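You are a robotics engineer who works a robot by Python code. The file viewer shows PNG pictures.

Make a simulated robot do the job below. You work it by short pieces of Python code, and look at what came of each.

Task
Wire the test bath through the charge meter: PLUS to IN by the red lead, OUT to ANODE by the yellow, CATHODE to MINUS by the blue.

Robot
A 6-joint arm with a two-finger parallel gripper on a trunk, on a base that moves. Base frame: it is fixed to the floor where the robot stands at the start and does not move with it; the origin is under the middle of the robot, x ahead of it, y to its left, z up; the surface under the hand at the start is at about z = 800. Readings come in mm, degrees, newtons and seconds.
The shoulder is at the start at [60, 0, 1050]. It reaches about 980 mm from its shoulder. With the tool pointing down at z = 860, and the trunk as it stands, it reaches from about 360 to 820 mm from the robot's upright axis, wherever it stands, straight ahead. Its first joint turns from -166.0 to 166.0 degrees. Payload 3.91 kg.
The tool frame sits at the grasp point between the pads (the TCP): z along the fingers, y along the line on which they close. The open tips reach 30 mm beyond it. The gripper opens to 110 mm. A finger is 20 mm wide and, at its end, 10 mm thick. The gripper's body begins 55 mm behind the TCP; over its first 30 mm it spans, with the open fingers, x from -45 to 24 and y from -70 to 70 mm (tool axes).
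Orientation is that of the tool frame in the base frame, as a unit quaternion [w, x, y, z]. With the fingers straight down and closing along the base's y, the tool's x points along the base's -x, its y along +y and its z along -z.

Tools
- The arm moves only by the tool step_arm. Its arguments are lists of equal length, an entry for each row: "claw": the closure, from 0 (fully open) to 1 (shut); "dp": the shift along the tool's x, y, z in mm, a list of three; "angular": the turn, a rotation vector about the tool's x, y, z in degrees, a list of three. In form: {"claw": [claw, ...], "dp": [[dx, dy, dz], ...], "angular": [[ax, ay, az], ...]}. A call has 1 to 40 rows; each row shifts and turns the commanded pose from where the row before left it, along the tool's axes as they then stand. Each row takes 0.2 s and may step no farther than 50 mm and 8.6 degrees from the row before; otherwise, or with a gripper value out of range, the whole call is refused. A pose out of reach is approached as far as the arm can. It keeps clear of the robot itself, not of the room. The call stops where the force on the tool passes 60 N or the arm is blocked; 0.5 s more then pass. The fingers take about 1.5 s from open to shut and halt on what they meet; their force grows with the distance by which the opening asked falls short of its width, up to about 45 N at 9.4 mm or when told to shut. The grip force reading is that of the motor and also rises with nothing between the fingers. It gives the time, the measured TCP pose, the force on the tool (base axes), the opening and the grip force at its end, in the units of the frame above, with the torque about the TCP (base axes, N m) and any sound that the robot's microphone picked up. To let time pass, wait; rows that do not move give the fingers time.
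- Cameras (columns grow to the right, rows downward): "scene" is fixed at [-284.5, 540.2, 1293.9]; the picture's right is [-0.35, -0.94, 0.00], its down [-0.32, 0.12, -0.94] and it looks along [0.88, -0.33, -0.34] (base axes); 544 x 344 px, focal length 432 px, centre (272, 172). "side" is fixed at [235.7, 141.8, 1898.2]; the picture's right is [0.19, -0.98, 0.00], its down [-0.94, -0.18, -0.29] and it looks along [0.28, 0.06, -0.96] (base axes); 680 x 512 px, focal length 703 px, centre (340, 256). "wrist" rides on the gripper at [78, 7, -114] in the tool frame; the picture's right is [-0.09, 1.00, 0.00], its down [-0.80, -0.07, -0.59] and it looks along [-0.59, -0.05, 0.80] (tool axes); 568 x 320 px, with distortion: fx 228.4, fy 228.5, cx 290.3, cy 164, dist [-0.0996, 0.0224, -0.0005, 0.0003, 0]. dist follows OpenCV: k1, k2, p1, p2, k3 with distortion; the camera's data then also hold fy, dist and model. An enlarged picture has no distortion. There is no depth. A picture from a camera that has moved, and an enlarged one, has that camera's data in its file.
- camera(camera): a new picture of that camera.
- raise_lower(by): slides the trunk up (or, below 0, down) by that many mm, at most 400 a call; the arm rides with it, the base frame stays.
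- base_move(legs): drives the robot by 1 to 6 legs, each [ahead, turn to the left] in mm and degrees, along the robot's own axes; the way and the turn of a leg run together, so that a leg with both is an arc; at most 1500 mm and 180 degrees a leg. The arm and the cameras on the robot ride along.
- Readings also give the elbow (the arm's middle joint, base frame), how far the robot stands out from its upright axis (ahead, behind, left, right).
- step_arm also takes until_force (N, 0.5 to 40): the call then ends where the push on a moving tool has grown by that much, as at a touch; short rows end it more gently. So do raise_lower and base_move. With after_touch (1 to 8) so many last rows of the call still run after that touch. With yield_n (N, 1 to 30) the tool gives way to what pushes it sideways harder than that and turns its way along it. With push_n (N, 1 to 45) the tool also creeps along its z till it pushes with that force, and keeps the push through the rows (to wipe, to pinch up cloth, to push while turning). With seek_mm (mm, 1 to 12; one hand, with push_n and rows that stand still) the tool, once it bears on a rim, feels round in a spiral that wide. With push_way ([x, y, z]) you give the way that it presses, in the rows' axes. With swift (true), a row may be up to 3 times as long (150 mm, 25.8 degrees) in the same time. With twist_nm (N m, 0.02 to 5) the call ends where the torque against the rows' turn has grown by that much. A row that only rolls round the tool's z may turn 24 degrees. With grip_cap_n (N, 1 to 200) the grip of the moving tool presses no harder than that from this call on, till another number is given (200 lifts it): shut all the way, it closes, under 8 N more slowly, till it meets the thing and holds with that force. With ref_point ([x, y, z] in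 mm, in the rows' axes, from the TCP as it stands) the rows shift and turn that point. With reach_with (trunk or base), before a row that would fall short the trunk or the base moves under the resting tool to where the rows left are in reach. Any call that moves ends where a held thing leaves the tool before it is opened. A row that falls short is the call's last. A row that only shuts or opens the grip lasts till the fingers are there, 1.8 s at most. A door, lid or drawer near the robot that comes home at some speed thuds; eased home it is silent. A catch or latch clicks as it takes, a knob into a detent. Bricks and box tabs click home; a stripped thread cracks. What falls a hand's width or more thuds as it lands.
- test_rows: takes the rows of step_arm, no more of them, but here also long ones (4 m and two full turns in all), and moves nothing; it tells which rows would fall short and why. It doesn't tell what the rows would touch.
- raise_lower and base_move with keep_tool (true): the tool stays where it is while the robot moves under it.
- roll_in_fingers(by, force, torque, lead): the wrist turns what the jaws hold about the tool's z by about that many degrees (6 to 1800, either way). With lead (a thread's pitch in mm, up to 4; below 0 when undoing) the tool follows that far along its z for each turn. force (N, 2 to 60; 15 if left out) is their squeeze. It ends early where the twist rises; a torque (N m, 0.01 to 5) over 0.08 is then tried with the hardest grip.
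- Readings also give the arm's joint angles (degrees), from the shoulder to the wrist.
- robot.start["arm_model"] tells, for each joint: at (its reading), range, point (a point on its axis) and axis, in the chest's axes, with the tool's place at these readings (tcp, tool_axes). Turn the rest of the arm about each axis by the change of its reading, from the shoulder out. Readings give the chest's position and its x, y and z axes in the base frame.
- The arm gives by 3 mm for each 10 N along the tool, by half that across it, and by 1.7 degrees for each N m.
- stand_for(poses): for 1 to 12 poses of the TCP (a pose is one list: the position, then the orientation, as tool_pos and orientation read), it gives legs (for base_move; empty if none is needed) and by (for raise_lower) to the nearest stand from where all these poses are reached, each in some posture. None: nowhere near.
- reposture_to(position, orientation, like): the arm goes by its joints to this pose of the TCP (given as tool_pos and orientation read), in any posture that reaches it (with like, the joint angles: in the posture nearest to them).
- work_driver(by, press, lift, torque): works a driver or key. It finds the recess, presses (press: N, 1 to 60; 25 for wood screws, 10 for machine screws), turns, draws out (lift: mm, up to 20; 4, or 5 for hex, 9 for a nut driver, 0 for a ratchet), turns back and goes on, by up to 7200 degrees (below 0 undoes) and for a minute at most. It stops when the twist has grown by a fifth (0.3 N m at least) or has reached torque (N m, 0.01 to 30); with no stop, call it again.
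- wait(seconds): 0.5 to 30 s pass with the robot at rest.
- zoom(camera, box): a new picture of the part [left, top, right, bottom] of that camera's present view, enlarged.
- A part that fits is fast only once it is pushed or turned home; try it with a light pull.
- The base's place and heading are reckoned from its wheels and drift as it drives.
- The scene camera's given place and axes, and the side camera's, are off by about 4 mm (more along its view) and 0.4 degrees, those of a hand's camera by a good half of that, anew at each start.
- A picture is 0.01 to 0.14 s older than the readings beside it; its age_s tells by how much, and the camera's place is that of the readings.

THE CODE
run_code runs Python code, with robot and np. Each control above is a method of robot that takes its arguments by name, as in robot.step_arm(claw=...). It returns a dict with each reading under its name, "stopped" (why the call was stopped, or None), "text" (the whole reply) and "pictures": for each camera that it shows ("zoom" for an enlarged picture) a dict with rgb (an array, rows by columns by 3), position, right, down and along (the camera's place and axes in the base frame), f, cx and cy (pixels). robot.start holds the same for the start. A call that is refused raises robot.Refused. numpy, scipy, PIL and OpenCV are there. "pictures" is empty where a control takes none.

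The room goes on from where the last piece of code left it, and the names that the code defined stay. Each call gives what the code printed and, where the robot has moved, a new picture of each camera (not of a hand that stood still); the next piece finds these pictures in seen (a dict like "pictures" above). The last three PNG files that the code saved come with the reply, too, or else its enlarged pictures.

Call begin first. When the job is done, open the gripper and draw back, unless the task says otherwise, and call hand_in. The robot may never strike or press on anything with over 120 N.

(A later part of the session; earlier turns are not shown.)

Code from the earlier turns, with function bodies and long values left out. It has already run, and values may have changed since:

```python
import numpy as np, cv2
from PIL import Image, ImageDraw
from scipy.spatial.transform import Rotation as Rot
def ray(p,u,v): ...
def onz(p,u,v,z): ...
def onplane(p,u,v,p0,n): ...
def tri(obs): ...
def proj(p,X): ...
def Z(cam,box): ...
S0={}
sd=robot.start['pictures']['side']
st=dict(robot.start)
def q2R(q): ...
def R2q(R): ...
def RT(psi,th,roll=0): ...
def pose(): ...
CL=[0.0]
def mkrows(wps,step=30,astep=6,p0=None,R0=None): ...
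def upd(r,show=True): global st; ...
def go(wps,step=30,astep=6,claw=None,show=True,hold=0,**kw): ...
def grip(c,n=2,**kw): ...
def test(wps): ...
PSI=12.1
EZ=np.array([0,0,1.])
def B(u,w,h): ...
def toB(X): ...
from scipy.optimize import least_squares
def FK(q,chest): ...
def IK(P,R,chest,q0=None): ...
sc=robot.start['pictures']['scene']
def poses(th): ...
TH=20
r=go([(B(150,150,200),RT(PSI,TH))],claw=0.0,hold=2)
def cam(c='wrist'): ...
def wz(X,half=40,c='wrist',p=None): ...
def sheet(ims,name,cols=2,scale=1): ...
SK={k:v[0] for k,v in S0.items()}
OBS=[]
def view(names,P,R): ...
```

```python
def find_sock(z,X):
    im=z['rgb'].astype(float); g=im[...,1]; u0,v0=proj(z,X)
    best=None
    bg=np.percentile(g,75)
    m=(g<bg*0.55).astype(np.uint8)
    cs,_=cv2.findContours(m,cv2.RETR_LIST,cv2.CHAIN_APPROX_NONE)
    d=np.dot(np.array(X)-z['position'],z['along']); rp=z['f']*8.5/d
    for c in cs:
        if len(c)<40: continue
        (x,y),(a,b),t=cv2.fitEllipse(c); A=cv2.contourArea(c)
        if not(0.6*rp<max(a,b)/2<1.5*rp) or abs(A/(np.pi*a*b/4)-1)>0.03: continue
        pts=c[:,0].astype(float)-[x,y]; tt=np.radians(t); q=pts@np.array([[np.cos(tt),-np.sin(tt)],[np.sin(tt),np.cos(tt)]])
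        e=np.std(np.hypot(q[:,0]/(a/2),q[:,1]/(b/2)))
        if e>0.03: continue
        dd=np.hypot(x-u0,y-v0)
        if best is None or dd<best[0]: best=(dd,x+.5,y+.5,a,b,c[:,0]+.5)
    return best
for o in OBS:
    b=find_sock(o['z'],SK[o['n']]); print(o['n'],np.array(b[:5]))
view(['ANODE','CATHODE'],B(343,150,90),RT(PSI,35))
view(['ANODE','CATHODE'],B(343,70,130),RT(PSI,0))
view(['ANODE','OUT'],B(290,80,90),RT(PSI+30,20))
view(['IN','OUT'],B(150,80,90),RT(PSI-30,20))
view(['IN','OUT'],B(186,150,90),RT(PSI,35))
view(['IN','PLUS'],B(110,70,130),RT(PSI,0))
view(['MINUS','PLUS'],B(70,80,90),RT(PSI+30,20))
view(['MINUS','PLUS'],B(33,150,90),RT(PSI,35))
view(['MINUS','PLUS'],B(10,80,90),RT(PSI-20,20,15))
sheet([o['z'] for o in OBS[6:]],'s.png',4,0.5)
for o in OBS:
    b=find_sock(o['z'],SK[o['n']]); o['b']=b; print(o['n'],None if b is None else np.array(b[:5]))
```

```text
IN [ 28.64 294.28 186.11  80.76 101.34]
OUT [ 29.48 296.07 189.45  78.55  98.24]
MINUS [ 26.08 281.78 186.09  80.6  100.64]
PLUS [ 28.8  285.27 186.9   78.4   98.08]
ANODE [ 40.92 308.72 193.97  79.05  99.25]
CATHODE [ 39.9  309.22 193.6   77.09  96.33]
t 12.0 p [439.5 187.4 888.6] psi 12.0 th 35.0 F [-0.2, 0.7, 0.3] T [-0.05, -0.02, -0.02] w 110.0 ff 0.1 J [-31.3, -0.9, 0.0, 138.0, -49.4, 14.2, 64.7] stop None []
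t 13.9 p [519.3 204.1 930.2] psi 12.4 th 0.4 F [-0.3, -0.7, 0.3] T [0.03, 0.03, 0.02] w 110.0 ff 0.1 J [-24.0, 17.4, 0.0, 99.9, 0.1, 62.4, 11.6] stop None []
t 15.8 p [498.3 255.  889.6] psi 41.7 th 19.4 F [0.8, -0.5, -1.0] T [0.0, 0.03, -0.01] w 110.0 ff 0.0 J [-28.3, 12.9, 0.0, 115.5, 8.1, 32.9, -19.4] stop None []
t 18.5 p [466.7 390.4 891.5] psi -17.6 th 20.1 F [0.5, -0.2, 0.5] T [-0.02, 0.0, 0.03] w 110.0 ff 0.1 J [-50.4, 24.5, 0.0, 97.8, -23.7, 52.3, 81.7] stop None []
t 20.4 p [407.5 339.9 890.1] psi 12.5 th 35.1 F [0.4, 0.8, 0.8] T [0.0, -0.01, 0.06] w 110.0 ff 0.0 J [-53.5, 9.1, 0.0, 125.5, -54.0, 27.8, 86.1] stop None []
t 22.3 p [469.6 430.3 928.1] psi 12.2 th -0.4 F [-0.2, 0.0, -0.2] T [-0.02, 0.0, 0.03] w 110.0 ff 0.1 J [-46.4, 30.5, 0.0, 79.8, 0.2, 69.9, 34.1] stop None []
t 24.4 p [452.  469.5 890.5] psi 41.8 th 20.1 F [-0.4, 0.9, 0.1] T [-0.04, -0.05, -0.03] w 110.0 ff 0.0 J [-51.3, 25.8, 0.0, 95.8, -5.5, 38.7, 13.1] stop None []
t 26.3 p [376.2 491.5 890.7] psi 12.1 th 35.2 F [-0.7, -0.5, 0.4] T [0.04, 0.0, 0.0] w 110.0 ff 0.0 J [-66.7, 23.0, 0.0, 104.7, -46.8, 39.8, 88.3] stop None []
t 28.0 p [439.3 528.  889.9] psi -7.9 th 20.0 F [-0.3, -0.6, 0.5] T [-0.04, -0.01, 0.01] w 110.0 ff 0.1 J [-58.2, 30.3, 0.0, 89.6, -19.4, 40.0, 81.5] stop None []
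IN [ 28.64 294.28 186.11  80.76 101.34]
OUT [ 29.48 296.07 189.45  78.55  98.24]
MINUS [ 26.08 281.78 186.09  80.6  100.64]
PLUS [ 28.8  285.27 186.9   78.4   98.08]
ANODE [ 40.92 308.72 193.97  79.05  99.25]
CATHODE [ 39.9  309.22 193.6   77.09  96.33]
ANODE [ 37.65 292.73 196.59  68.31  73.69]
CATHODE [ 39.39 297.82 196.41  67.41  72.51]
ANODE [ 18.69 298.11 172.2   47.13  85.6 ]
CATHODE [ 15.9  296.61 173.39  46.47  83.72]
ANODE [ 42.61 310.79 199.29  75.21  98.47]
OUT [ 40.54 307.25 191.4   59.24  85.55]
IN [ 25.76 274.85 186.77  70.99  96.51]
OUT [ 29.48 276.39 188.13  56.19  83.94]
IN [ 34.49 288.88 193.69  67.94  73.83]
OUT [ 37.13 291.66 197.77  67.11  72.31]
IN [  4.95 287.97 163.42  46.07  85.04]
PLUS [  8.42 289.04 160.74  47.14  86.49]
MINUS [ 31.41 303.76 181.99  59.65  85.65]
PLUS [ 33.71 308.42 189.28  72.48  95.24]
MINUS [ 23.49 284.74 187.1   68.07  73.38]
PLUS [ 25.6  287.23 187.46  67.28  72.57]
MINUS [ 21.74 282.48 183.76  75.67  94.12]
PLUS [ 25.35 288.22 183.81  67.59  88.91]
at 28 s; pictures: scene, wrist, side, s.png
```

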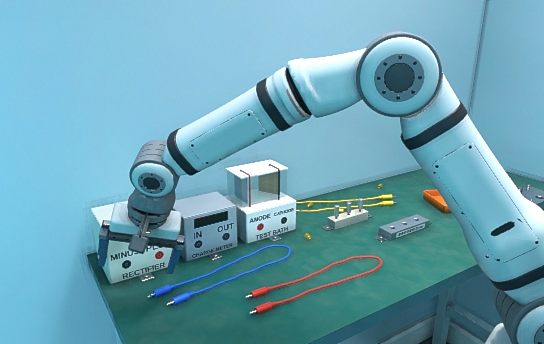

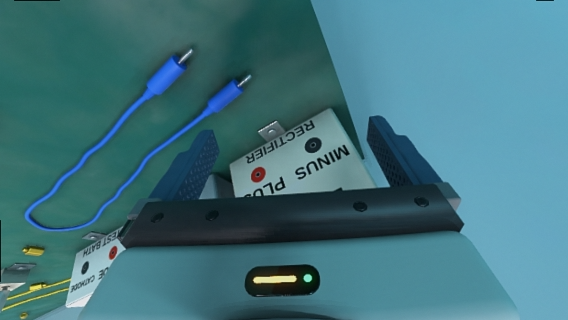

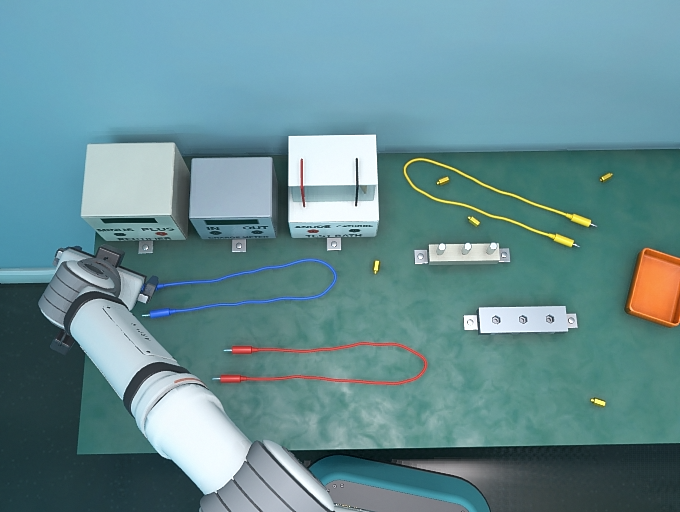

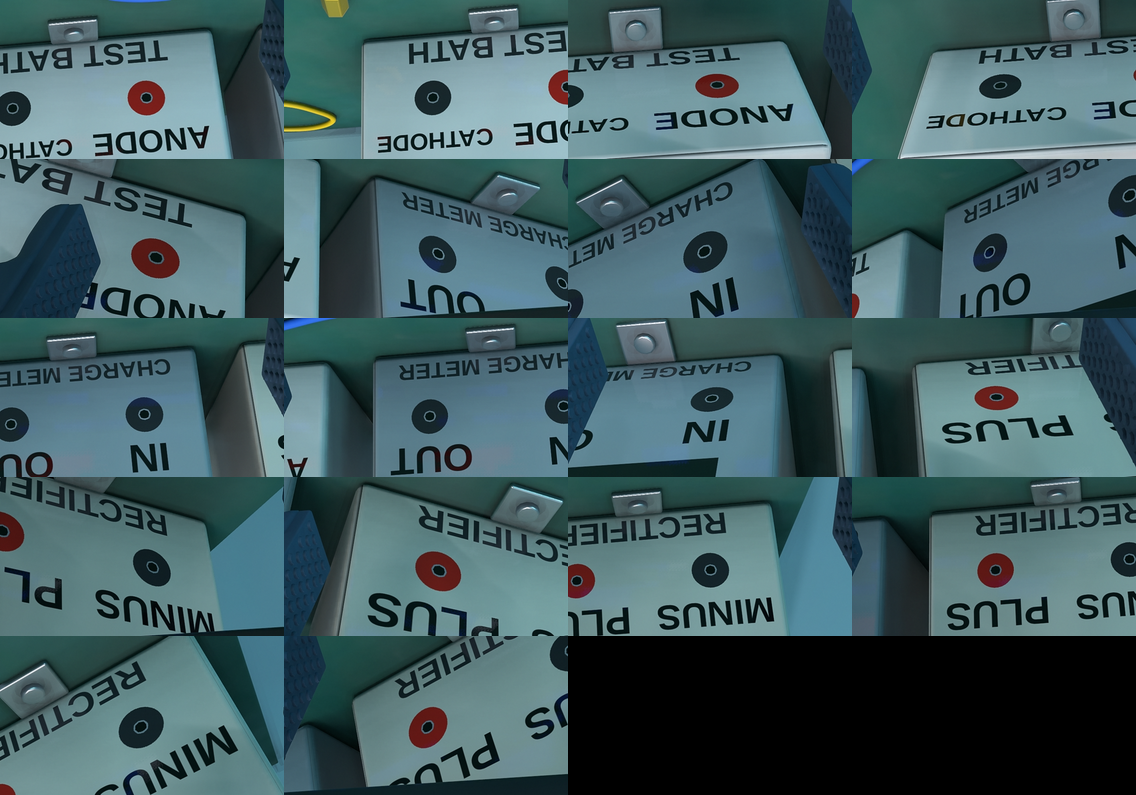

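```python
names=list(SK)
def fixcam(z,x):
    C=np.column_stack([z['right'],z['down'],z['along']]); Uq,_,Vq=np.linalg.svd(C); C=Uq@Vq
    C2=C@Rot.from_rotvec(np.radians(x[3:6])).as_matrix()
    o=dict(z); o['position']=np.array(z['position'])+C@x[:3]; o['right'],o['down'],o['along']=C2.T
    return o
def res(x,fix=False):
    r=[]
    for o in OBS:
        X=x[6+3*names.index(o['n']):][:3]; c=fixcam(o['z'],x[:6])
        d=np.dot(X-c['position'],c['along'])
        r+=list((proj(c,X)-np.array(o['b'][1:3]))*d/c['f']/0.4)
    return np.r_[r,x[:3]/(0.001 if fix else 2.5),x[3:6]/(0.001 if fix else 0.3)]
x0=np.r_[np.zeros(6),np.concatenate([SK[n] for n in names])]
for fix in (True,False):
    s=least_squares(res,x0,args=(fix,)); print('cam',s.x[:6],'rms',np.sqrt(np.mean(s.fun[:-6]**2))*0.4)
    for i,n in enumerate(names): print(n,s.x[6+3*i:9+3*i],toB(s.x[6+3*i:9+3*i]))
print((s.fun[:-6]*.4).reshape(-1,2).T)
print(np.sqrt(np.diag(np.linalg.inv(s.jac.T@s.jac)))[:9])
for o in OBS[::2]:
    p,R=o['pose']; print(R.T@(o['z']['position']-p), R.T@o['z']['along']*100)
```

```text
cam [ 0. -0. -0.  0.  0.  0.] rms 0.6085412217577173
MINUS [508.1  551.72 838.  ] [ 0.78  7.22 38.  ]
PLUS [522.57 488.56 837.47] [65.57  6.32 37.47]
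IN [540.65 403.77 837.4 ] [152.27   6.41  37.4 ]
OUT [554.98 339.77 837.25] [217.85   5.82  37.25]
ANODE [574.15 252.42 837.  ] [307.27   5.38  37.  ]
CATHODE [588.66 188.73 836.59] [372.59   4.54  36.59]
cam [-1.7  -1.11 -3.85 -0.01  0.44  0.14] rms 0.4114846950675454
MINUS [507.91 552.7  836.74] [-0.22  7.2  36.74]
PLUS [521.93 488.55 836.51] [65.45  6.95 36.51]
IN [539.54 404.3  836.8 ] [151.52   7.39  36.8 ]
OUT [554.13 339.83 836.47] [217.62   6.63  36.47]
ANODE [573.52 252.82 835.99] [306.76   5.91  35.99]
CATHODE [587.73 188.59 835.75] [372.54   5.49  35.75]
[[ 0.18 -0.18  0.66  0.5  -0.91 -0.81  0.4   0.46  0.21  0.36  0.26  0.21
  -0.08 -0.05  0.36  0.04 -0.43  0.05 -0.54 -0.26 -0.22 -0.09  0.07 -0.21]
 [ 0.44  0.62 -0.72 -0.68  0.2   0.17 -0.15 -0.16 -0.15 -0.01  0.16  0.04
   0.13  0.05 -0.64 -0.66  0.06  0.31 -0.28 -0.29  0.9   0.86 -0.07 -0.17]]
[0.73 0.84 0.82 0.15 0.14 0.17 0.73 0.53 1.01]
[  78.88    6.29 -112.51] [-59.52  -5.32  80.18]
[  77.77    7.28 -113.89] [-59.36  -5.14  80.31]
[  78.03    8.08 -112.38] [-59.29  -5.3   80.35]
[  77.25    6.06 -111.57] [-59.37  -5.33  80.29]
[  77.37    6.47 -113.37] [-59.1   -5.02  80.51]
[  78.91    6.59 -114.14] [-59.24  -5.22  80.4 ]
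[  79.03    5.81 -113.35] [-59.16  -5.14  80.47]
[  78.22    6.16 -112.87] [-59.34  -5.16  80.32]
[  78.22    7.57 -113.03] [-59.33  -5.05  80.34]
[  76.82    7.98 -113.5 ] [-59.32  -5.03  80.35]
[  79.41    6.57 -112.76] [-59.35  -5.08  80.32]
[  78.56    6.49 -112.74] [-59.25  -5.26  80.39]
at 28 s; pictures: none, as the robot has not moved
```

```python
CX=s.x[:6].copy()
SK={n:s.x[6+3*i:9+3*i].copy() for i,n in enumerate(names)}
PSI=12.37
Nn=np.array([np.cos(np.radians(PSI)),np.sin(np.radians(PSI)),0]); Uu=np.array([Nn[1],-Nn[0],0])
O=np.array([507.6,552.6,800.])
for n in names: print(n,toB(SK[n]))
# filtered estimate of the pose
EST=list(pose())
def meas(): return np.array(st['tool_pos'],float), q2R(st['orientation'])
def pose(): return EST[0].copy(),EST[1].copy()
def blend(P,R,k):
    p,Q=meas()
    if np.linalg.norm(p-P)>3.5: k=1
    EST[0]=P+k*(p-P); EST[1]=R@Rot.from_rotvec(k*Rot.from_matrix(R.T@Q).as_rotvec()).as_matrix()
def go(wps,step=30,astep=6,claw=None,show=True,hold=0,k=0.3,**kw):
    if claw is not None: CL[0]=claw
    dp,an=mkrows(wps,step,astep)
    Rl=pose()[1]
    for _,Q in wps: Rl=Rl if Q is None else Q
    dp+=[[0,0,0]]*hold; an+=[[0,0,0]]*hold
    for i in range(0,len(dp),40):
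        r=robot.step_arm(claw=[CL[0]]*len(dp[i:i+40]),dp=dp[i:i+40],angular=an[i:i+40],**kw)
        upd(r,show and (i+40>=len(dp) or r['stopped'] is not None))
        if r['stopped']: break
    blend(np.array(wps[-1][0],float),Rl,1 if r['stopped'] else k)
    return r
def W(mm): return 1-mm/110
go([(B(0,170,110),RT(50,TH)),(B(50,190,90),RT(102,TH)),(B(50,190,45),None)],claw=W(30),hold=2)
r=go([(B(50,190,22),None)],step=1.5,until_force=3); print(r['text'])
```

```text
MINUS [-0.03 -0.33 36.74]
PLUS [65.64 -0.27 36.51]
IN [151.7    0.57  36.8 ]
OUT [217.8    0.13  36.47]
ANODE [306.94  -0.17  35.99]
CATHODE [372.73  -0.29  35.75]
t 32.7 p [439.3 528.  889.9] psi -7.9 th 20.0 F [0.7, 0.4, 0.6] T [0.02, -0.02, 0.0] w 29.5 ff 0.1 J [-53.9, 22.2, 0.0, 109.7, 25.0, 37.3, -66.7] stop None []
t 35.5 p [332.12 462.68 844.94] psi 102.0 th 20.0 F [-0.1, 0.1, 1.3] T [0.03, 0.02, 0.01] w 29.5 ff 0.6 J [-53.9, 23.5, 0.0, 110.2, 26.0, 35.7, -68.0] stop stopped in row 11: the force on the tool changed by as much as was asked; the commanded pose now lies on the row's line, as far along as the tool got ["stopped in row 11: the force on the tool changed by as much as was asked; the commanded pose now lies on the row's line, as far along as the tool got"]
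time_s: 35.5
tool_pos: [332.5, 463.0, 832.1]
orientation: [-0.108, 0.766, -0.62, -0.135]
wrist_force: [-0.1, 0.1, 1.3]
wrist_torque: [0.03, 0.02, 0.01]
width: 29.5
finger_force: 0.6
joint angles: [-53.9, 23.5, 0.0, 110.2, 26.0, 35.7, -68.0]
elbow: [170.9, 158.6, 1255.1]
joints allow a turn about the tool's z of: [240.0, -100.0]
trunk travel left (down, up): [-326.0, 284.0]
robot x, y, heading: [2.3, -2.0, -0.1]
stands out: [407.0, 260.0, 487.0, 263.0]
chest position: [0.3, 0.6, 901.0]
chest axes: [[1.0, 0.0, 0.0], [0.0, 1.0, 0.0], [0.0, 0.0, 1.0]]
stopped in row 11: the force on the tool changed by as much as was asked; the commanded pose now lies on the row's line, as far along as the tool got
at 36 s; pictures: scene, wrist, side
```

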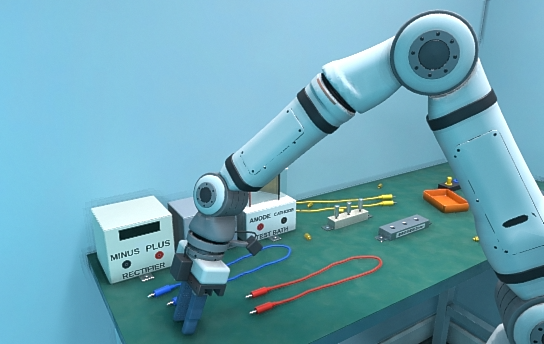

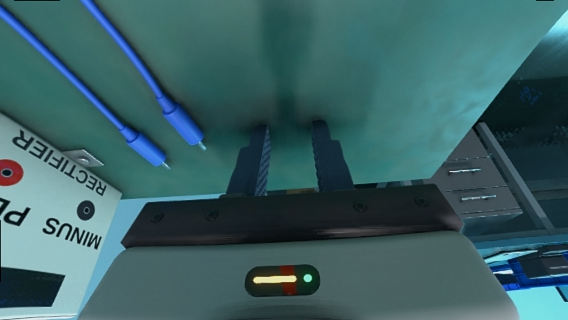

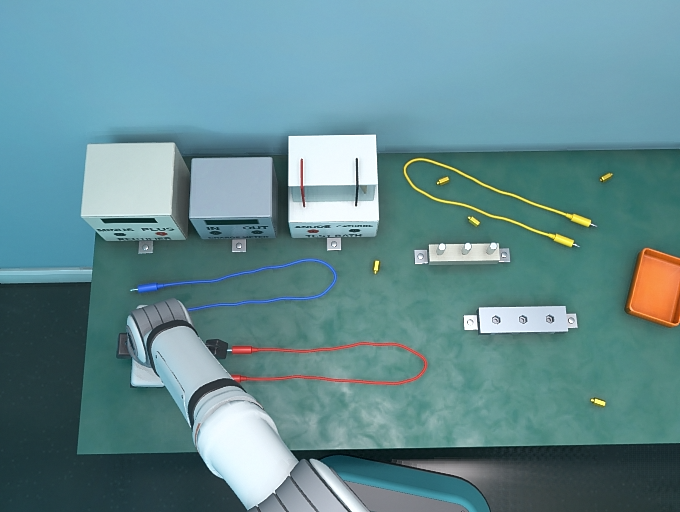

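```python
def upd(r,show=True):
    global st
    st=dict(st); st.update(r)
    if show:
        p,R=meas()
        psi=np.degrees(np.arctan2(-R[0,1],R[1,1])); th=np.degrees(np.arctan2(-R[2,0],-R[2,2]))
        extra=[l for l in r['text'].split('\n') if any(w in l.lower() for w in('sound','heard','click','thud','seek','short','touch','sank'))]
        print('t',r['time_s'],'p',p,'B',toB(p),'psi %.1f th %.1f'%(psi,th),'F',r.get('mean force',r['wrist_force']),'w',r['width'],'ff',r['finger_force'],'J',np.round(r['joint angles']).tolist(),'stop',r['stopped'],extra)
    return r
go([(B(50,190,80),None),(B(55,115,80),RT(106,TH))],claw=W(44),hold=3)
z1=wz(B(65,115,7),45); z2=wz(B(45,75,7),45)
sheet([z1,z2],'s.png',2,1.0)
```

```text
t 37.2 p [407.1 471.8 878.9] B [ 57.39 115.48  78.9 ] psi 106.0 th 20.3 F [0.33, 0.16, 0.35] w 43.7 ff 0.0 J [-48.0, 27.0, 0.0, 96.0, 23.0, 48.0, -72.0] stop None []
at 37 s; pictures: scene, wrist, side, s.png
```

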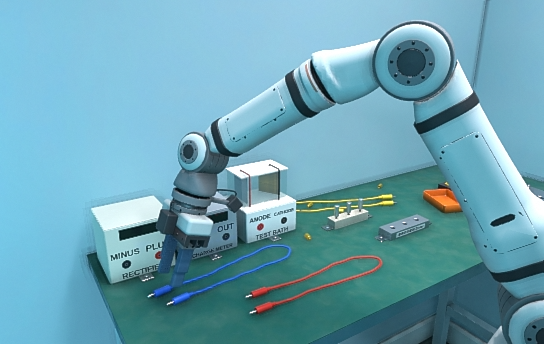

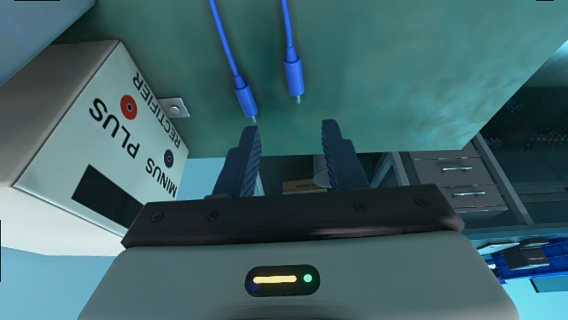

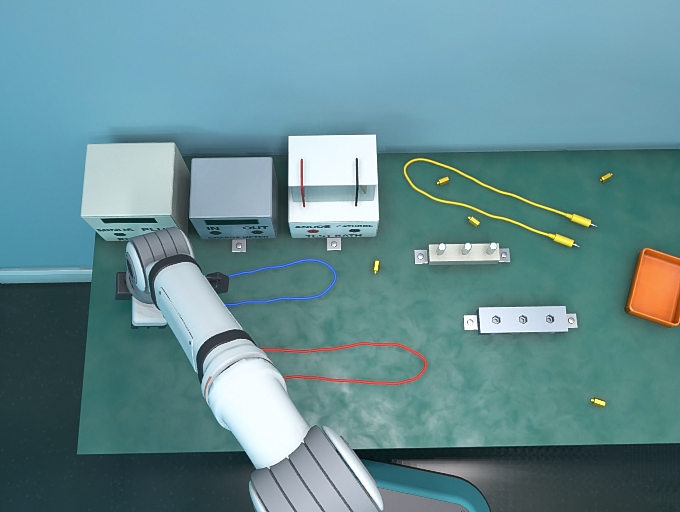

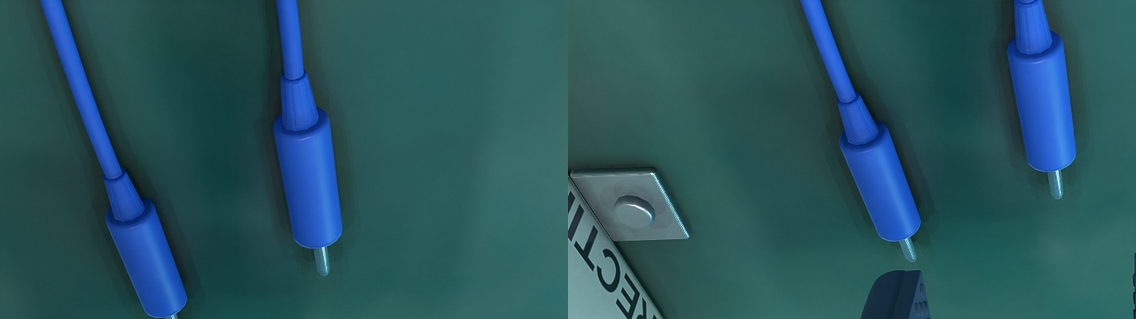

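```python
def FC(z): return fixcam(z,CX)
def cmask(im,col):
    r,g,b=[im[...,i].astype(float) for i in range(3)]
    if col=='blue': return (b>1.55*g)&(b>70)&(b>r*1.8)
    if col=='red': return (r>1.35*g)&(r>1.35*b)&(r>40)
    if col=='yellow': return (r>1.5*b)&(g>1.5*b)&(r>45)
def projN(p,X):
    d=X-p['position']; zz=d@p['along']; return np.column_stack([p['cx']+p['f']*(d@p['right'])/zz,p['cy']+p['f']*(d@p['down'])/zz])
from scipy.spatial import ConvexHull
ANG=np.linspace(0,2*np.pi,40,endpoint=False)
def hull(p,F,a,s0,r0,s1,r1):
    e1=np.cross(a,EZ); e1/=np.linalg.norm(e1); e2=np.cross(a,e1); c=np.outer(np.cos(ANG),e1)+np.outer(np.sin(ANG),e2)
    q=projN(p,np.vstack([F+a*s0+c*r0,F+a*s1+c*r1])); return q[ConvexHull(q).vertices]
def sdist(poly,pts):
    e=np.roll(poly,-1,0)-poly; n=np.column_stack([e[:,1],-e[:,0]]); n/=np.linalg.norm(n,axis=1)[:,None]+1e-9
    return np.max(pts@n.T-np.sum(poly*n,1),1)
DIM=dict(L=32.,r=7.,pin=14.,rel=12.,r1=4.5,r2=3.)
def axis(yaw,pit=0): y,p=np.radians([yaw,pit]); return np.array([np.cos(y)*np.cos(p),np.sin(y)*np.cos(p),np.sin(p)])
def parts(p,F,a,D=None):
    D=D or DIM
    return [hull(p,F,a,0,D['r'],-D['L'],D['r']),hull(p,F,a,-D['L'],D['r1'],-D['L']-D['rel'],D['r2']),hull(p,F,a,0,2,D['pin']-1,2)]
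def draw(z,F,a,D=None,sc=2):
    p=FC(z); im=Image.fromarray(z['rgb']).resize((z['rgb'].shape[1]*sc,z['rgb'].shape[0]*sc),Image.LANCZOS); d=ImageDraw.Draw(im)
    for h in parts(p,F,a,D): d.line([tuple(q*sc) for q in np.vstack([h,h[:1]])],fill=(255,255,255),width=1)
    return np.array(im)
def edgepts(z,col):
    m=cmask(z['rgb'],col).astype(np.uint8); m=cv2.morphologyEx(m,cv2.MORPH_CLOSE,np.ones((3,3),np.uint8))
    cs,_=cv2.findContours(m,cv2.RETR_EXTERNAL,cv2.CHAIN_APPROX_NONE)
    P=np.vstack([c[:,0] for c in cs if len(c)>60]).astype(float)+.5
    H,Wd=m.shape
    return P[(P[:,0]>2)&(P[:,0]<Wd-2)&(P[:,1]>2)&(P[:,1]<H-2)]
def fitplug(z,col,F0,yaw0,dims=False,zc=807.3):
    p=FC(z); P=edgepts(z,col); x=np.r_[F0[:2],yaw0]
    if dims: x=np.r_[x,DIM['L'],DIM['r'],DIM['r1'],DIM['r2']]
    def mk(x):
        D=dict(DIM)
        if dims: D.update(L=x[3],r=x[4],r1=x[5],r2=x[6])
        return np.r_[x[:2],zc],axis(x[2]),D
    k=np.dot(np.r_[F0[:2],zc]-p['position'],p['along'])/p['f']
    def f(x,P):
        hs=parts(p,*mk(x)); return (np.minimum(sdist(hs[0],P),sdist(hs[1],P))+.5)*k
    for thr in (6,3,1.5,0.8):
        Q=P[np.abs(f(x,P))<thr]; s=least_squares(f,x,args=(Q,),loss='soft_l1',f_scale=0.3); x=s.x
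    F,a,D=mk(x); print('plug front',F,'B',toB(F),'yaw %.1f'%x[2],x[3:],'n',len(Q),'rms %.2f'%np.sqrt(np.mean(s.fun**2)))
    return F,x[2],draw(z,F,a,D)
for uv in [(323,275),(319,232),(301,125),(294,78)]: print(toB(onz(FC(z1),*uv,807.3)))
F2,y2,im2=fitplug(z1,'blue',onz(FC(z1),319,232,807.3),110,dims=True)
F1,y1,im1=fitplug(z2,'blue',onz(FC(z2),901-568,226,807.3),110,dims=True)
sheet([im2,im1],'s.png',1)
```

```text
[ 35.4  123.74   7.3 ]
[ 49.29 122.54   7.3 ]
[ 77.78 118.34   7.3 ]
[ 88.11 117.     7.3 ]
plug front [398.97 478.   807.3 ] B [ 49.6  122.09   7.3 ] yaw 109.4 [35.76  6.23  2.14  2.08] n 395 rms 0.20
plug front [434.3  507.66 807.3 ] B [28.2  81.22  7.3 ] yaw 110.4 [35.47  6.15  2.28  2.08] n 329 rms 0.17
at 37 s; pictures: s.png
```

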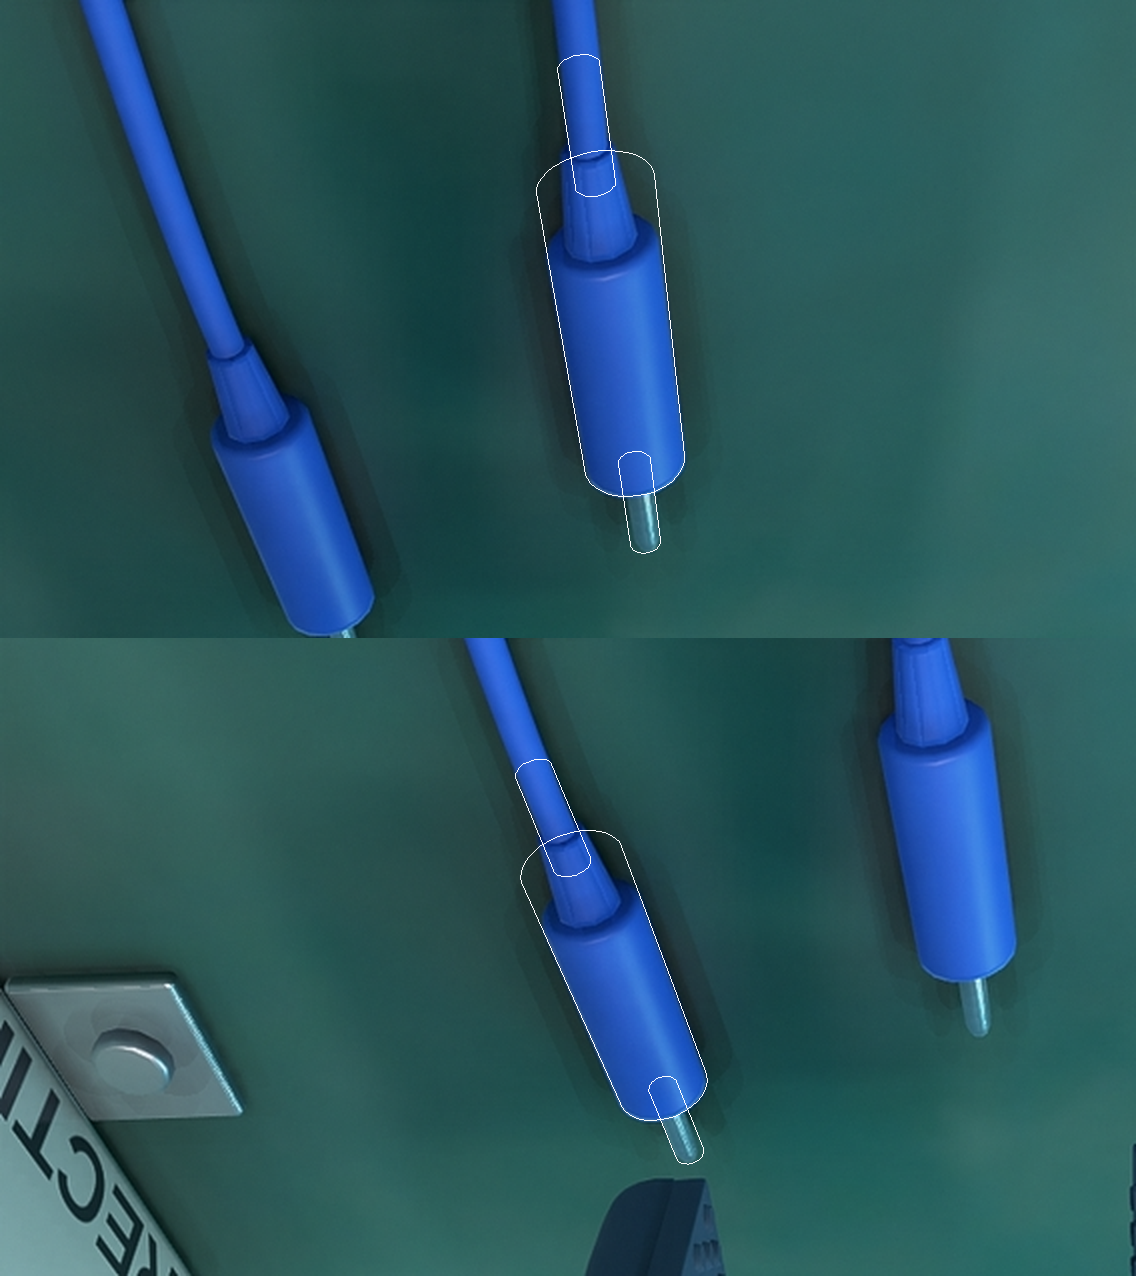

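```python
DIM.update(L=29.5,r=6.3,rel=10.5,r1=3.8,r2=2.7)
F2,y2,im2=fitplug(z1,'blue',F2,y2,zc=807)
F1,y1,im1=fitplug(z2,'blue',F1,y1,zc=807)
def gp(F,yaw,h): P=F-axis(yaw)*25.5; return np.r_[P[:2],800+h]
go([(gp(F2,y2,60),RT(y2,TH)),(gp(F2,y2,48),None)],claw=W(30),hold=2,step=15)
z=wz(F2-axis(y2)*15,40); F2,y2,im=fitplug(z,'blue',F2,y2,zc=807)
go([(gp(F2,y2,33.0),RT(y2,TH))],step=4,until_force=4)
z=wz(F2-axis(y2)*15,40); _,_,imb=fitplug(z,'blue',F2,y2,zc=807)
sheet([im,imb],'s.png',1)
```

```text
plug front [398.74 478.27 807.  ] B [ 49.29 122.25   7.  ] yaw 110.0 [] n 395 rms 0.19
plug front [434.34 507.95 807.  ] B [27.93 81.12  7.  ] yaw 110.3 [] n 326 rms 0.21
t 38.3 p [407.4 453.6 848.1] B [ 75.24 119.08  48.1 ] psi 109.9 th 20.3 F [0.07, -0.01, 0.04] w 29.7 ff 0.0 J [-46.0, 28.0, 0.0, 100.0, 26.0, 46.0, -81.0] stop None []
plug front [398.39 477.53 807.  ] B [ 49.93 122.76   7.  ] yaw 110.1 [] n 398 rms 0.23
t 39.6 p [408.  452.4 832.9] B [ 76.54 118.75  32.9 ] psi 109.9 th 20.3 F [0.2, 0.9, -0.7] w 29.7 ff 0.1 J [-46.0, 29.0, 0.0, 101.0, 27.0, 44.0, -82.0] stop None []
plug front [399.15 476.93 807.  ] B [ 50.68 122.15   7.  ] yaw 110.0 [] n 374 rms 0.26
at 40 s; pictures: scene, wrist, side, s.png
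```

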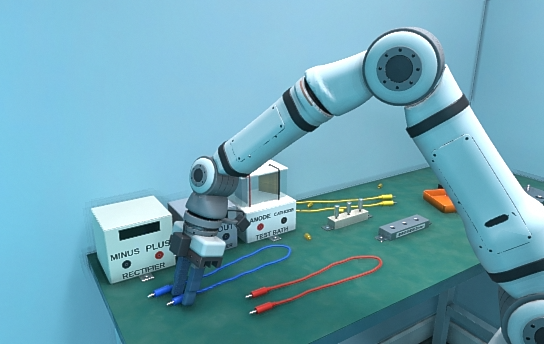

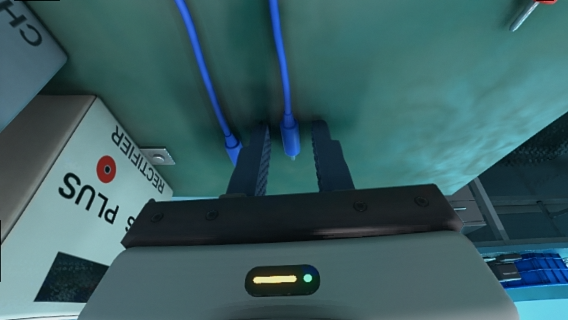

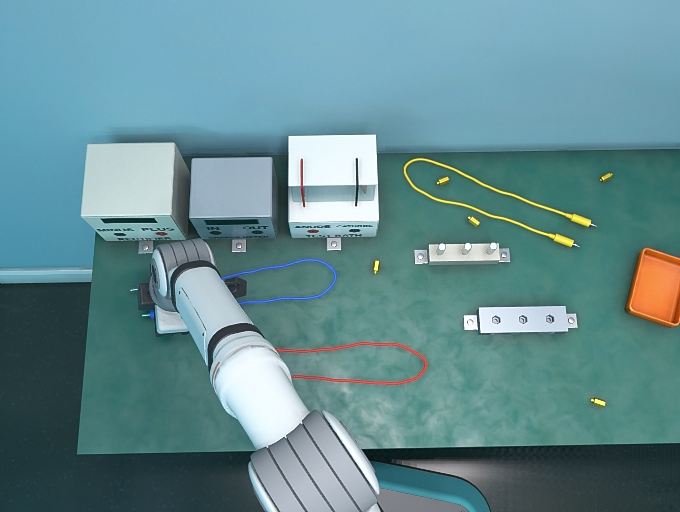

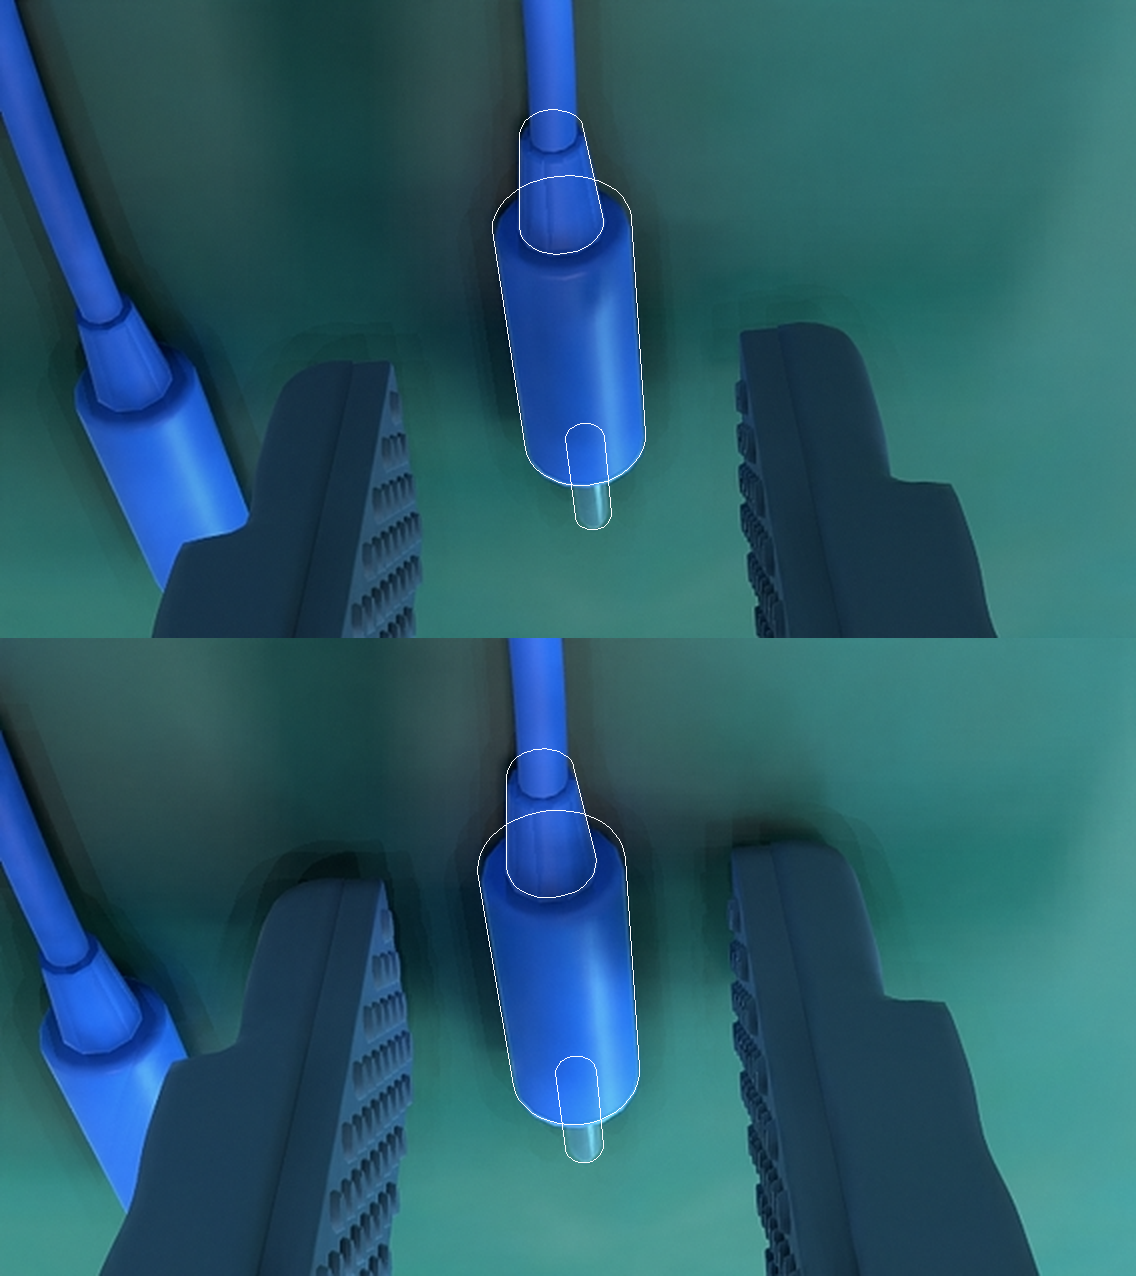

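```python
grip(1.0,2)
BOX=[237,108,344,168]
za=Z('wrist',BOX)
p,R=pose(); go([(p+[0,0,30],None)],step=10,hold=2)
zb=Z('wrist',BOX)
p,R=pose(); zc=wz(p+R[:,2]*25,25,'scene')
sheet([za,zb,zc],'s.png',2)
```

```text
t 40.5 p [408.2 452.7 832.7] B [ 76.29 118.49  32.7 ] psi 110.1 th 19.9 F [-0.08, -0.04, 0.18] w 10.8 ff 45.1 J [-46.0, 29.0, 0.0, 100.0, 26.0, 45.0, -82.0] stop None []
t 41.6 p [406.7 454.3 862.6] B [ 74.4  119.62  62.6 ] psi 110.1 th 19.9 F [0.06, -0.48, -0.04] w 10.8 ff 44.7 J [-46.0, 27.0, 0.0, 99.0, 24.0, 48.0, -79.0] stop None []
at 42 s; pictures: scene, wrist, side, s.png
```

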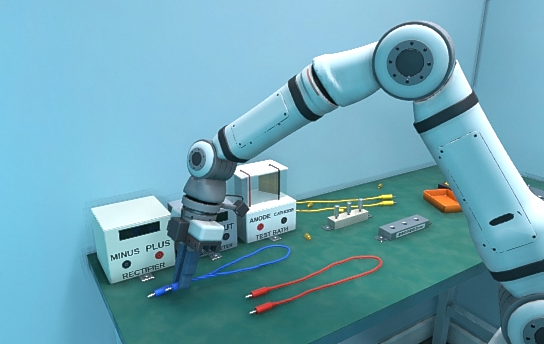

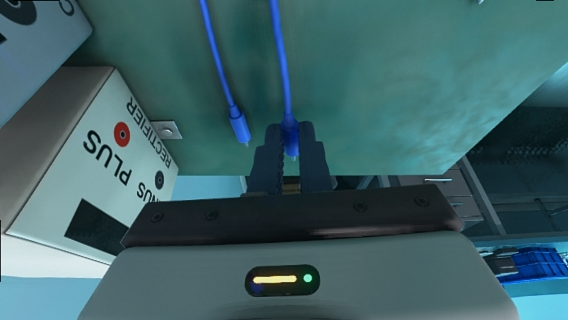

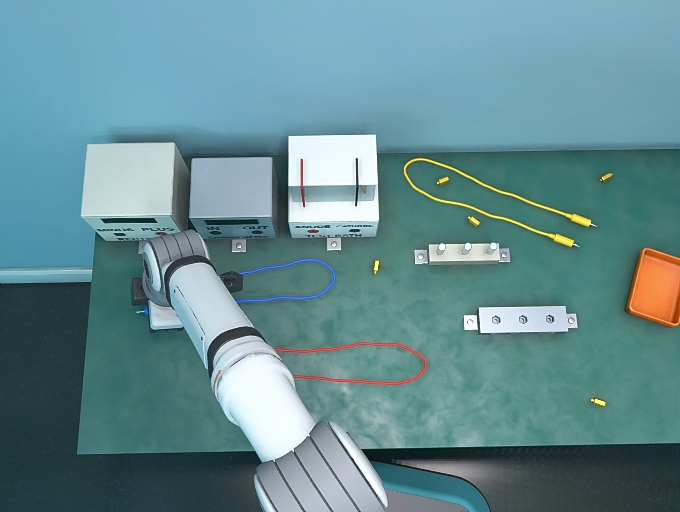

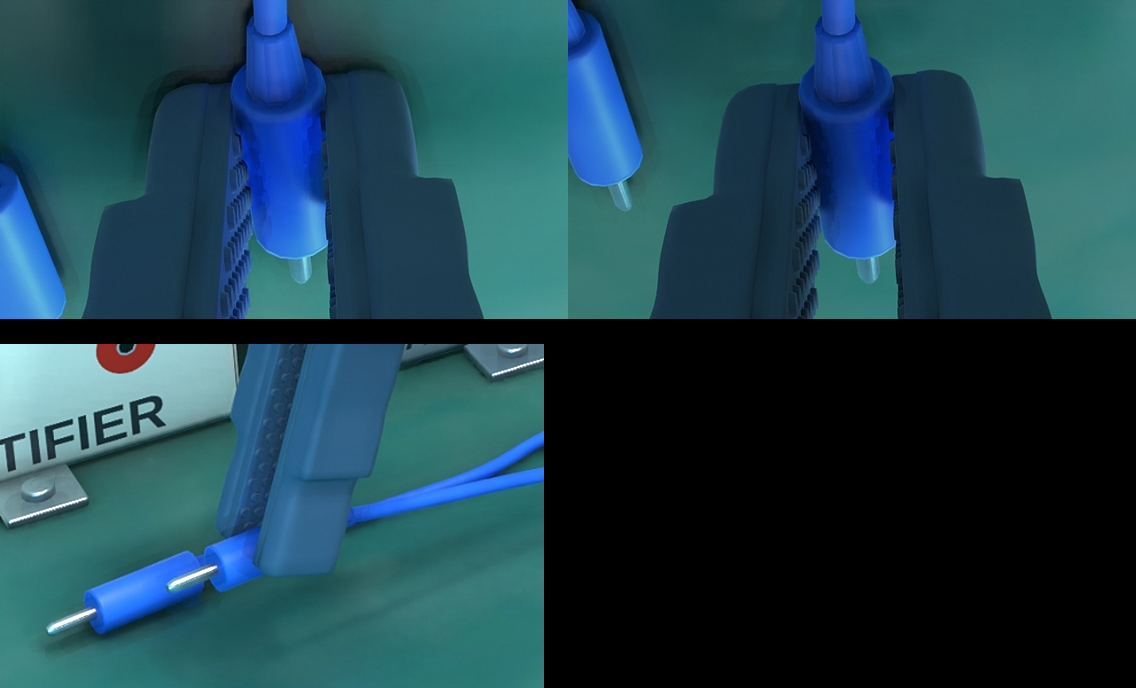

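```python
go([(B(12,130,55),RT(70,TH)),(B(12,130,40),None)],step=12,astep=5,hold=1)
go([(B(12,130,33.3),None)],step=3,until_force=4)
grip(W(28),2)
go([(B(12,130,80),None)],step=15)
go([(B(50,95,100),RT(104,TH))],step=20,hold=2)
z=wz(F1-axis(y1)*15,40); F1,y1,im=fitplug(z,'blue',F1,y1,zc=807)
sheet([im],'s.png',1,0.6)
```

```text
t 44.3 p [382.7 513.4 838.6] B [ 11.53 130.4   38.6 ] psi 70.1 th 20.2 F [-0.6, -0.5, 0.2] w 10.8 ff 44.6 J [-56.0, 29.0, 0.0, 100.0, 9.0, 32.0, -20.0] stop None []
t 45.3 p [381.4 514.1 833. ] B [ 10.57 131.52  33.  ] psi 70.1 th 20.2 F [0.5, -0.4, -0.5] w 10.8 ff 44.9 J [-56.0, 29.0, 0.0, 100.0, 9.0, 31.0, -21.0] stop None []
t 46.3 p [381.5 514.1 832.7] B [ 10.59 131.42  32.7 ] psi 70.1 th 20.2 F [0.17, -0.16, -0.01] w 28.4 ff 0.0 J [-56.0, 29.0, 0.0, 100.0, 9.0, 31.0, -21.0] stop None []
t 47.6 p [384.8 513.  878.7] B [ 12.37 128.43  78.7 ] psi 70.1 th 20.2 F [0.0, 0.3, 0.0] w 28.4 ff 0.0 J [-56.0, 26.0, 0.0, 98.0, 8.0, 37.0, -19.0] stop None []
t 49.4 p [426.5 483.4 901.1] B [ 50.22  94.04 101.1 ] psi 104.1 th 20.1 F [0.34, -0.3, -0.07] w 28.4 ff 0.1 J [-47.0, 28.0, 0.0, 90.0, 21.0, 52.0, -68.0] stop None []
plug front [433.6  508.44 807.  ] B [27.28 81.75  7.  ] yaw 112.5 [] n 381 rms 0.18
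at 49 s; pictures: scene, wrist, side, s.png
```

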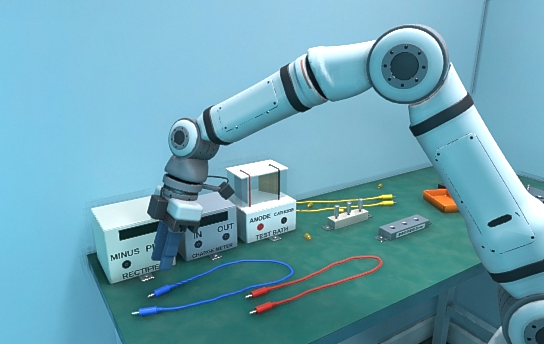

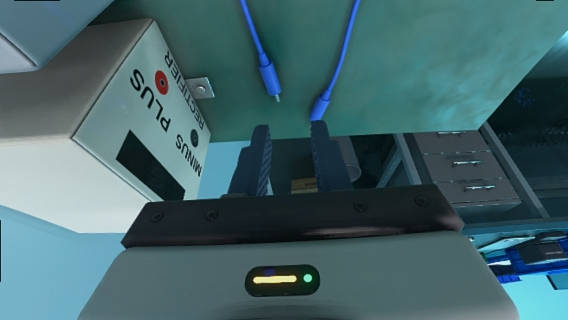

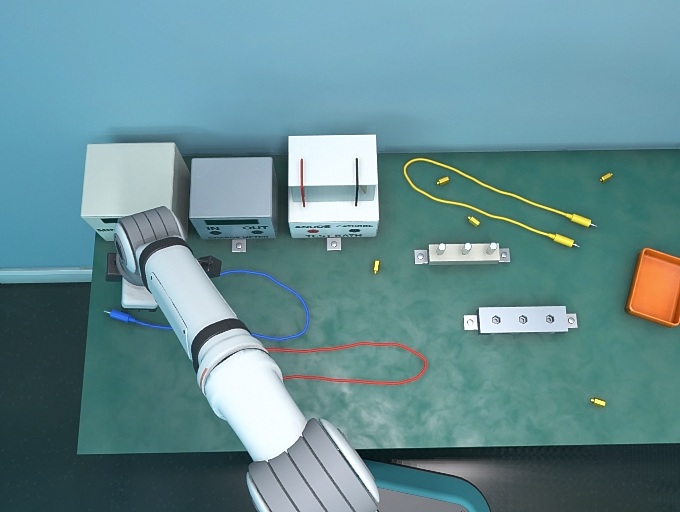

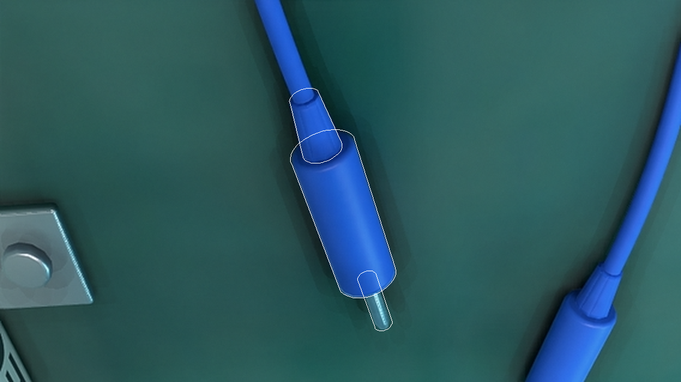

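```python
C1=F1-axis(y1)*17
Rg=RT(104,TH,-3)
def gp2(C,R,h):
    # TCP such that the tool point (2.4,0,26.7) lies over C
    P=C-R@np.array([2.4,0,26.7]); return np.r_[P[:2],800+h]
print(toB(gp2(C1,Rg,34)))
go([(gp2(C1,Rg,80),Rg)],claw=W(25))
go([(gp2(C1,Rg,50),Rg)],step=5,until_force=4)
z=wz(C1,40); F1,y1,im=fitplug(z,'blue',F1,y1,zc=807); C1=F1-axis(y1)*17
if not st['stopped']: go([(gp2(C1,Rg,33.6),Rg)],step=4,until_force=4)
sheet([Z('wrist',BOX),Z('scene',[110,170,270,310])],'s.png',2)
```

```text
[50.93 79.91 34.  ]
t 50.1 p [441.9 486.3 881.3] B [50.69 78.38 81.3 ] psi 104.1 th 20.0 F [0.2, 0.0, -0.1] w 25.5 ff 0.0 J [-47.0, 30.0, 0.0, 91.0, 21.0, 48.0, -70.0] stop None []
t 51.9 p [440.2 483.7 849.5] B [52.86 80.6  49.5 ] psi 104.2 th 19.9 F [-0.2, 0.3, 0.0] w 25.5 ff 0.0 J [-47.0, 32.0, 0.0, 93.0, 22.0, 44.0, -72.0] stop None []
plug front [433.55 507.75 807.  ] B [27.95 81.93  7.  ] yaw 112.6 [] n 405 rms 0.23
t 53.3 p [439.5 486.1 834.5] B [50.37 80.76 34.5 ] psi 104.2 th 19.9 F [-0.4, 0.1, -0.7] w 25.5 ff 0.1 J [-47.0, 33.0, 0.0, 94.0, 23.0, 43.0, -73.0] stop None []
at 53 s; pictures: scene, wrist, side, s.png
```

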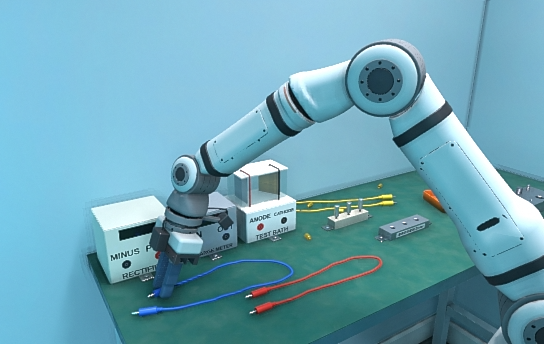

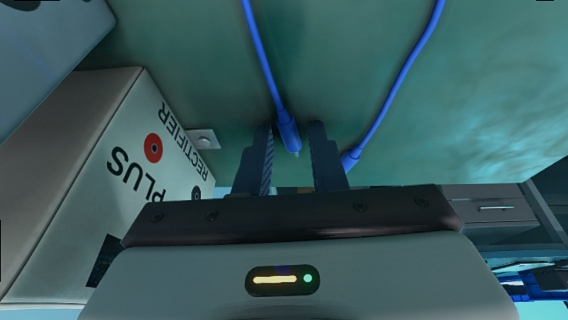

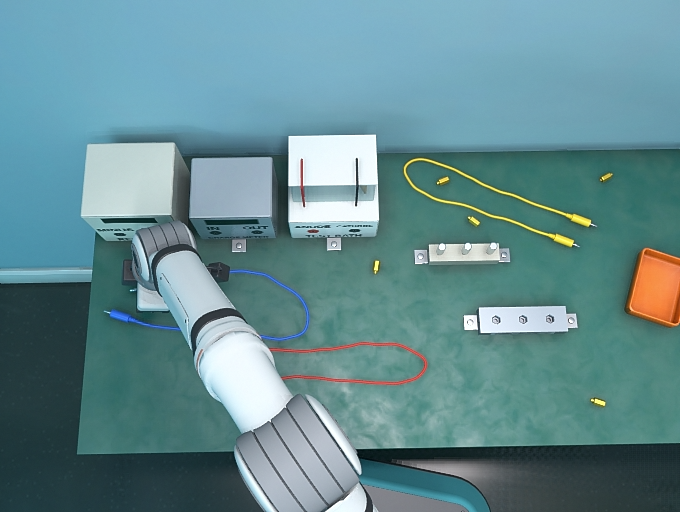

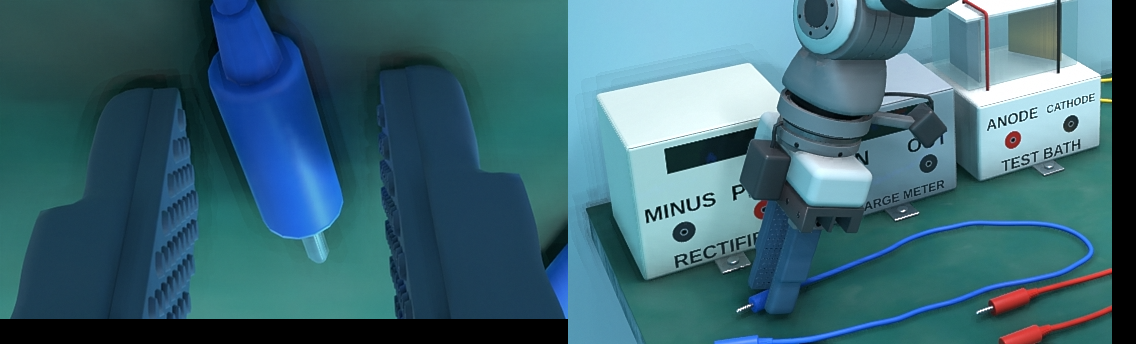

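```python
grip(1.0,2)
go([(B(60,95,90),None),(B(100,110,190),RT(102,TH))],step=15)
print({n:toB(onz(sd,*uv,z)).round(0) for n,uv,z in [('standoff',(377,267),805),('so2',(473,220),805),('so3',(443,181),805),('so4',(606,177),805),('so5',(598,402),805),('greyL',(463,330),800),('greyR',(578,330),800),('termL',(415,264),800),('termR',(510,262),800),('termBack',(430,244),815),('redapex',(427,365),802),('yapex',(405,168),802),('ywall',(420,157),802),('y1',(583,221),807),('y2',(565,241),807),('tray',(627,312),820),('left',(92,300),800),('leftfront',(78,454),800),('front',(500,446),800)]})
wps=[(B(220,120,300),RT(60,TH)),(B(320,130,320),RT(10,TH)),(B(420,150,260),RT(-40,TH)),(B(510,175,140),RT(-78,TH)),(B(550,185,50),RT(-82,TH))]
test(wps)
```

```text
t 54.3 p [439.2 486.3 834.4] B [50.11 81.02 34.4 ] psi 103.6 th 19.6 F [0.08, 0.23, 0.26] w 11.0 ff 44.6 J [-47.0, 33.0, 0.0, 94.0, 22.0, 42.0, -72.0] stop None []
t 57.2 p [420.1 430.8 990.2] B [100.23 111.56 190.2 ] psi 102.0 th 20.1 F [0.4, 0.6, 0.0] w 11.0 ff 45.2 J [-44.0, 18.0, 0.0, 91.0, 19.0, 61.0, -66.0] stop None []
{'standoff': array([409.,  48.,   5.]), 'so2': array([571., -29.,   5.]), 'so3': array([526., -99.,   5.]), 'so4': array([ 799., -100.,    5.]), 'so5': array([739., 269.,   5.]), 'greyL': array([542., 153.,   0.]), 'greyR': array([723., 157.,   0.]), 'termL': array([472.,  43.,   0.]), 'termR': array([626.,  43.,   0.]), 'termBack': array([496.,  14.,  15.]), 'redapex': array([481., 207.,   2.]), 'yapex': array([ 463., -125.,    2.]), 'ywall': array([ 490., -145.,    2.]), 'y1': array([751., -22.,   7.]), 'y2': array([717.,  11.,   7.]), 'tray': array([796., 134.,  20.]), 'left': array([-48.,  91.,   0.]), 'leftfront': array([-50., 328.,   0.]), 'front': array([585., 331.,   0.])}
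every row is in reach
at 57 s; pictures: scene, wrist, side
```

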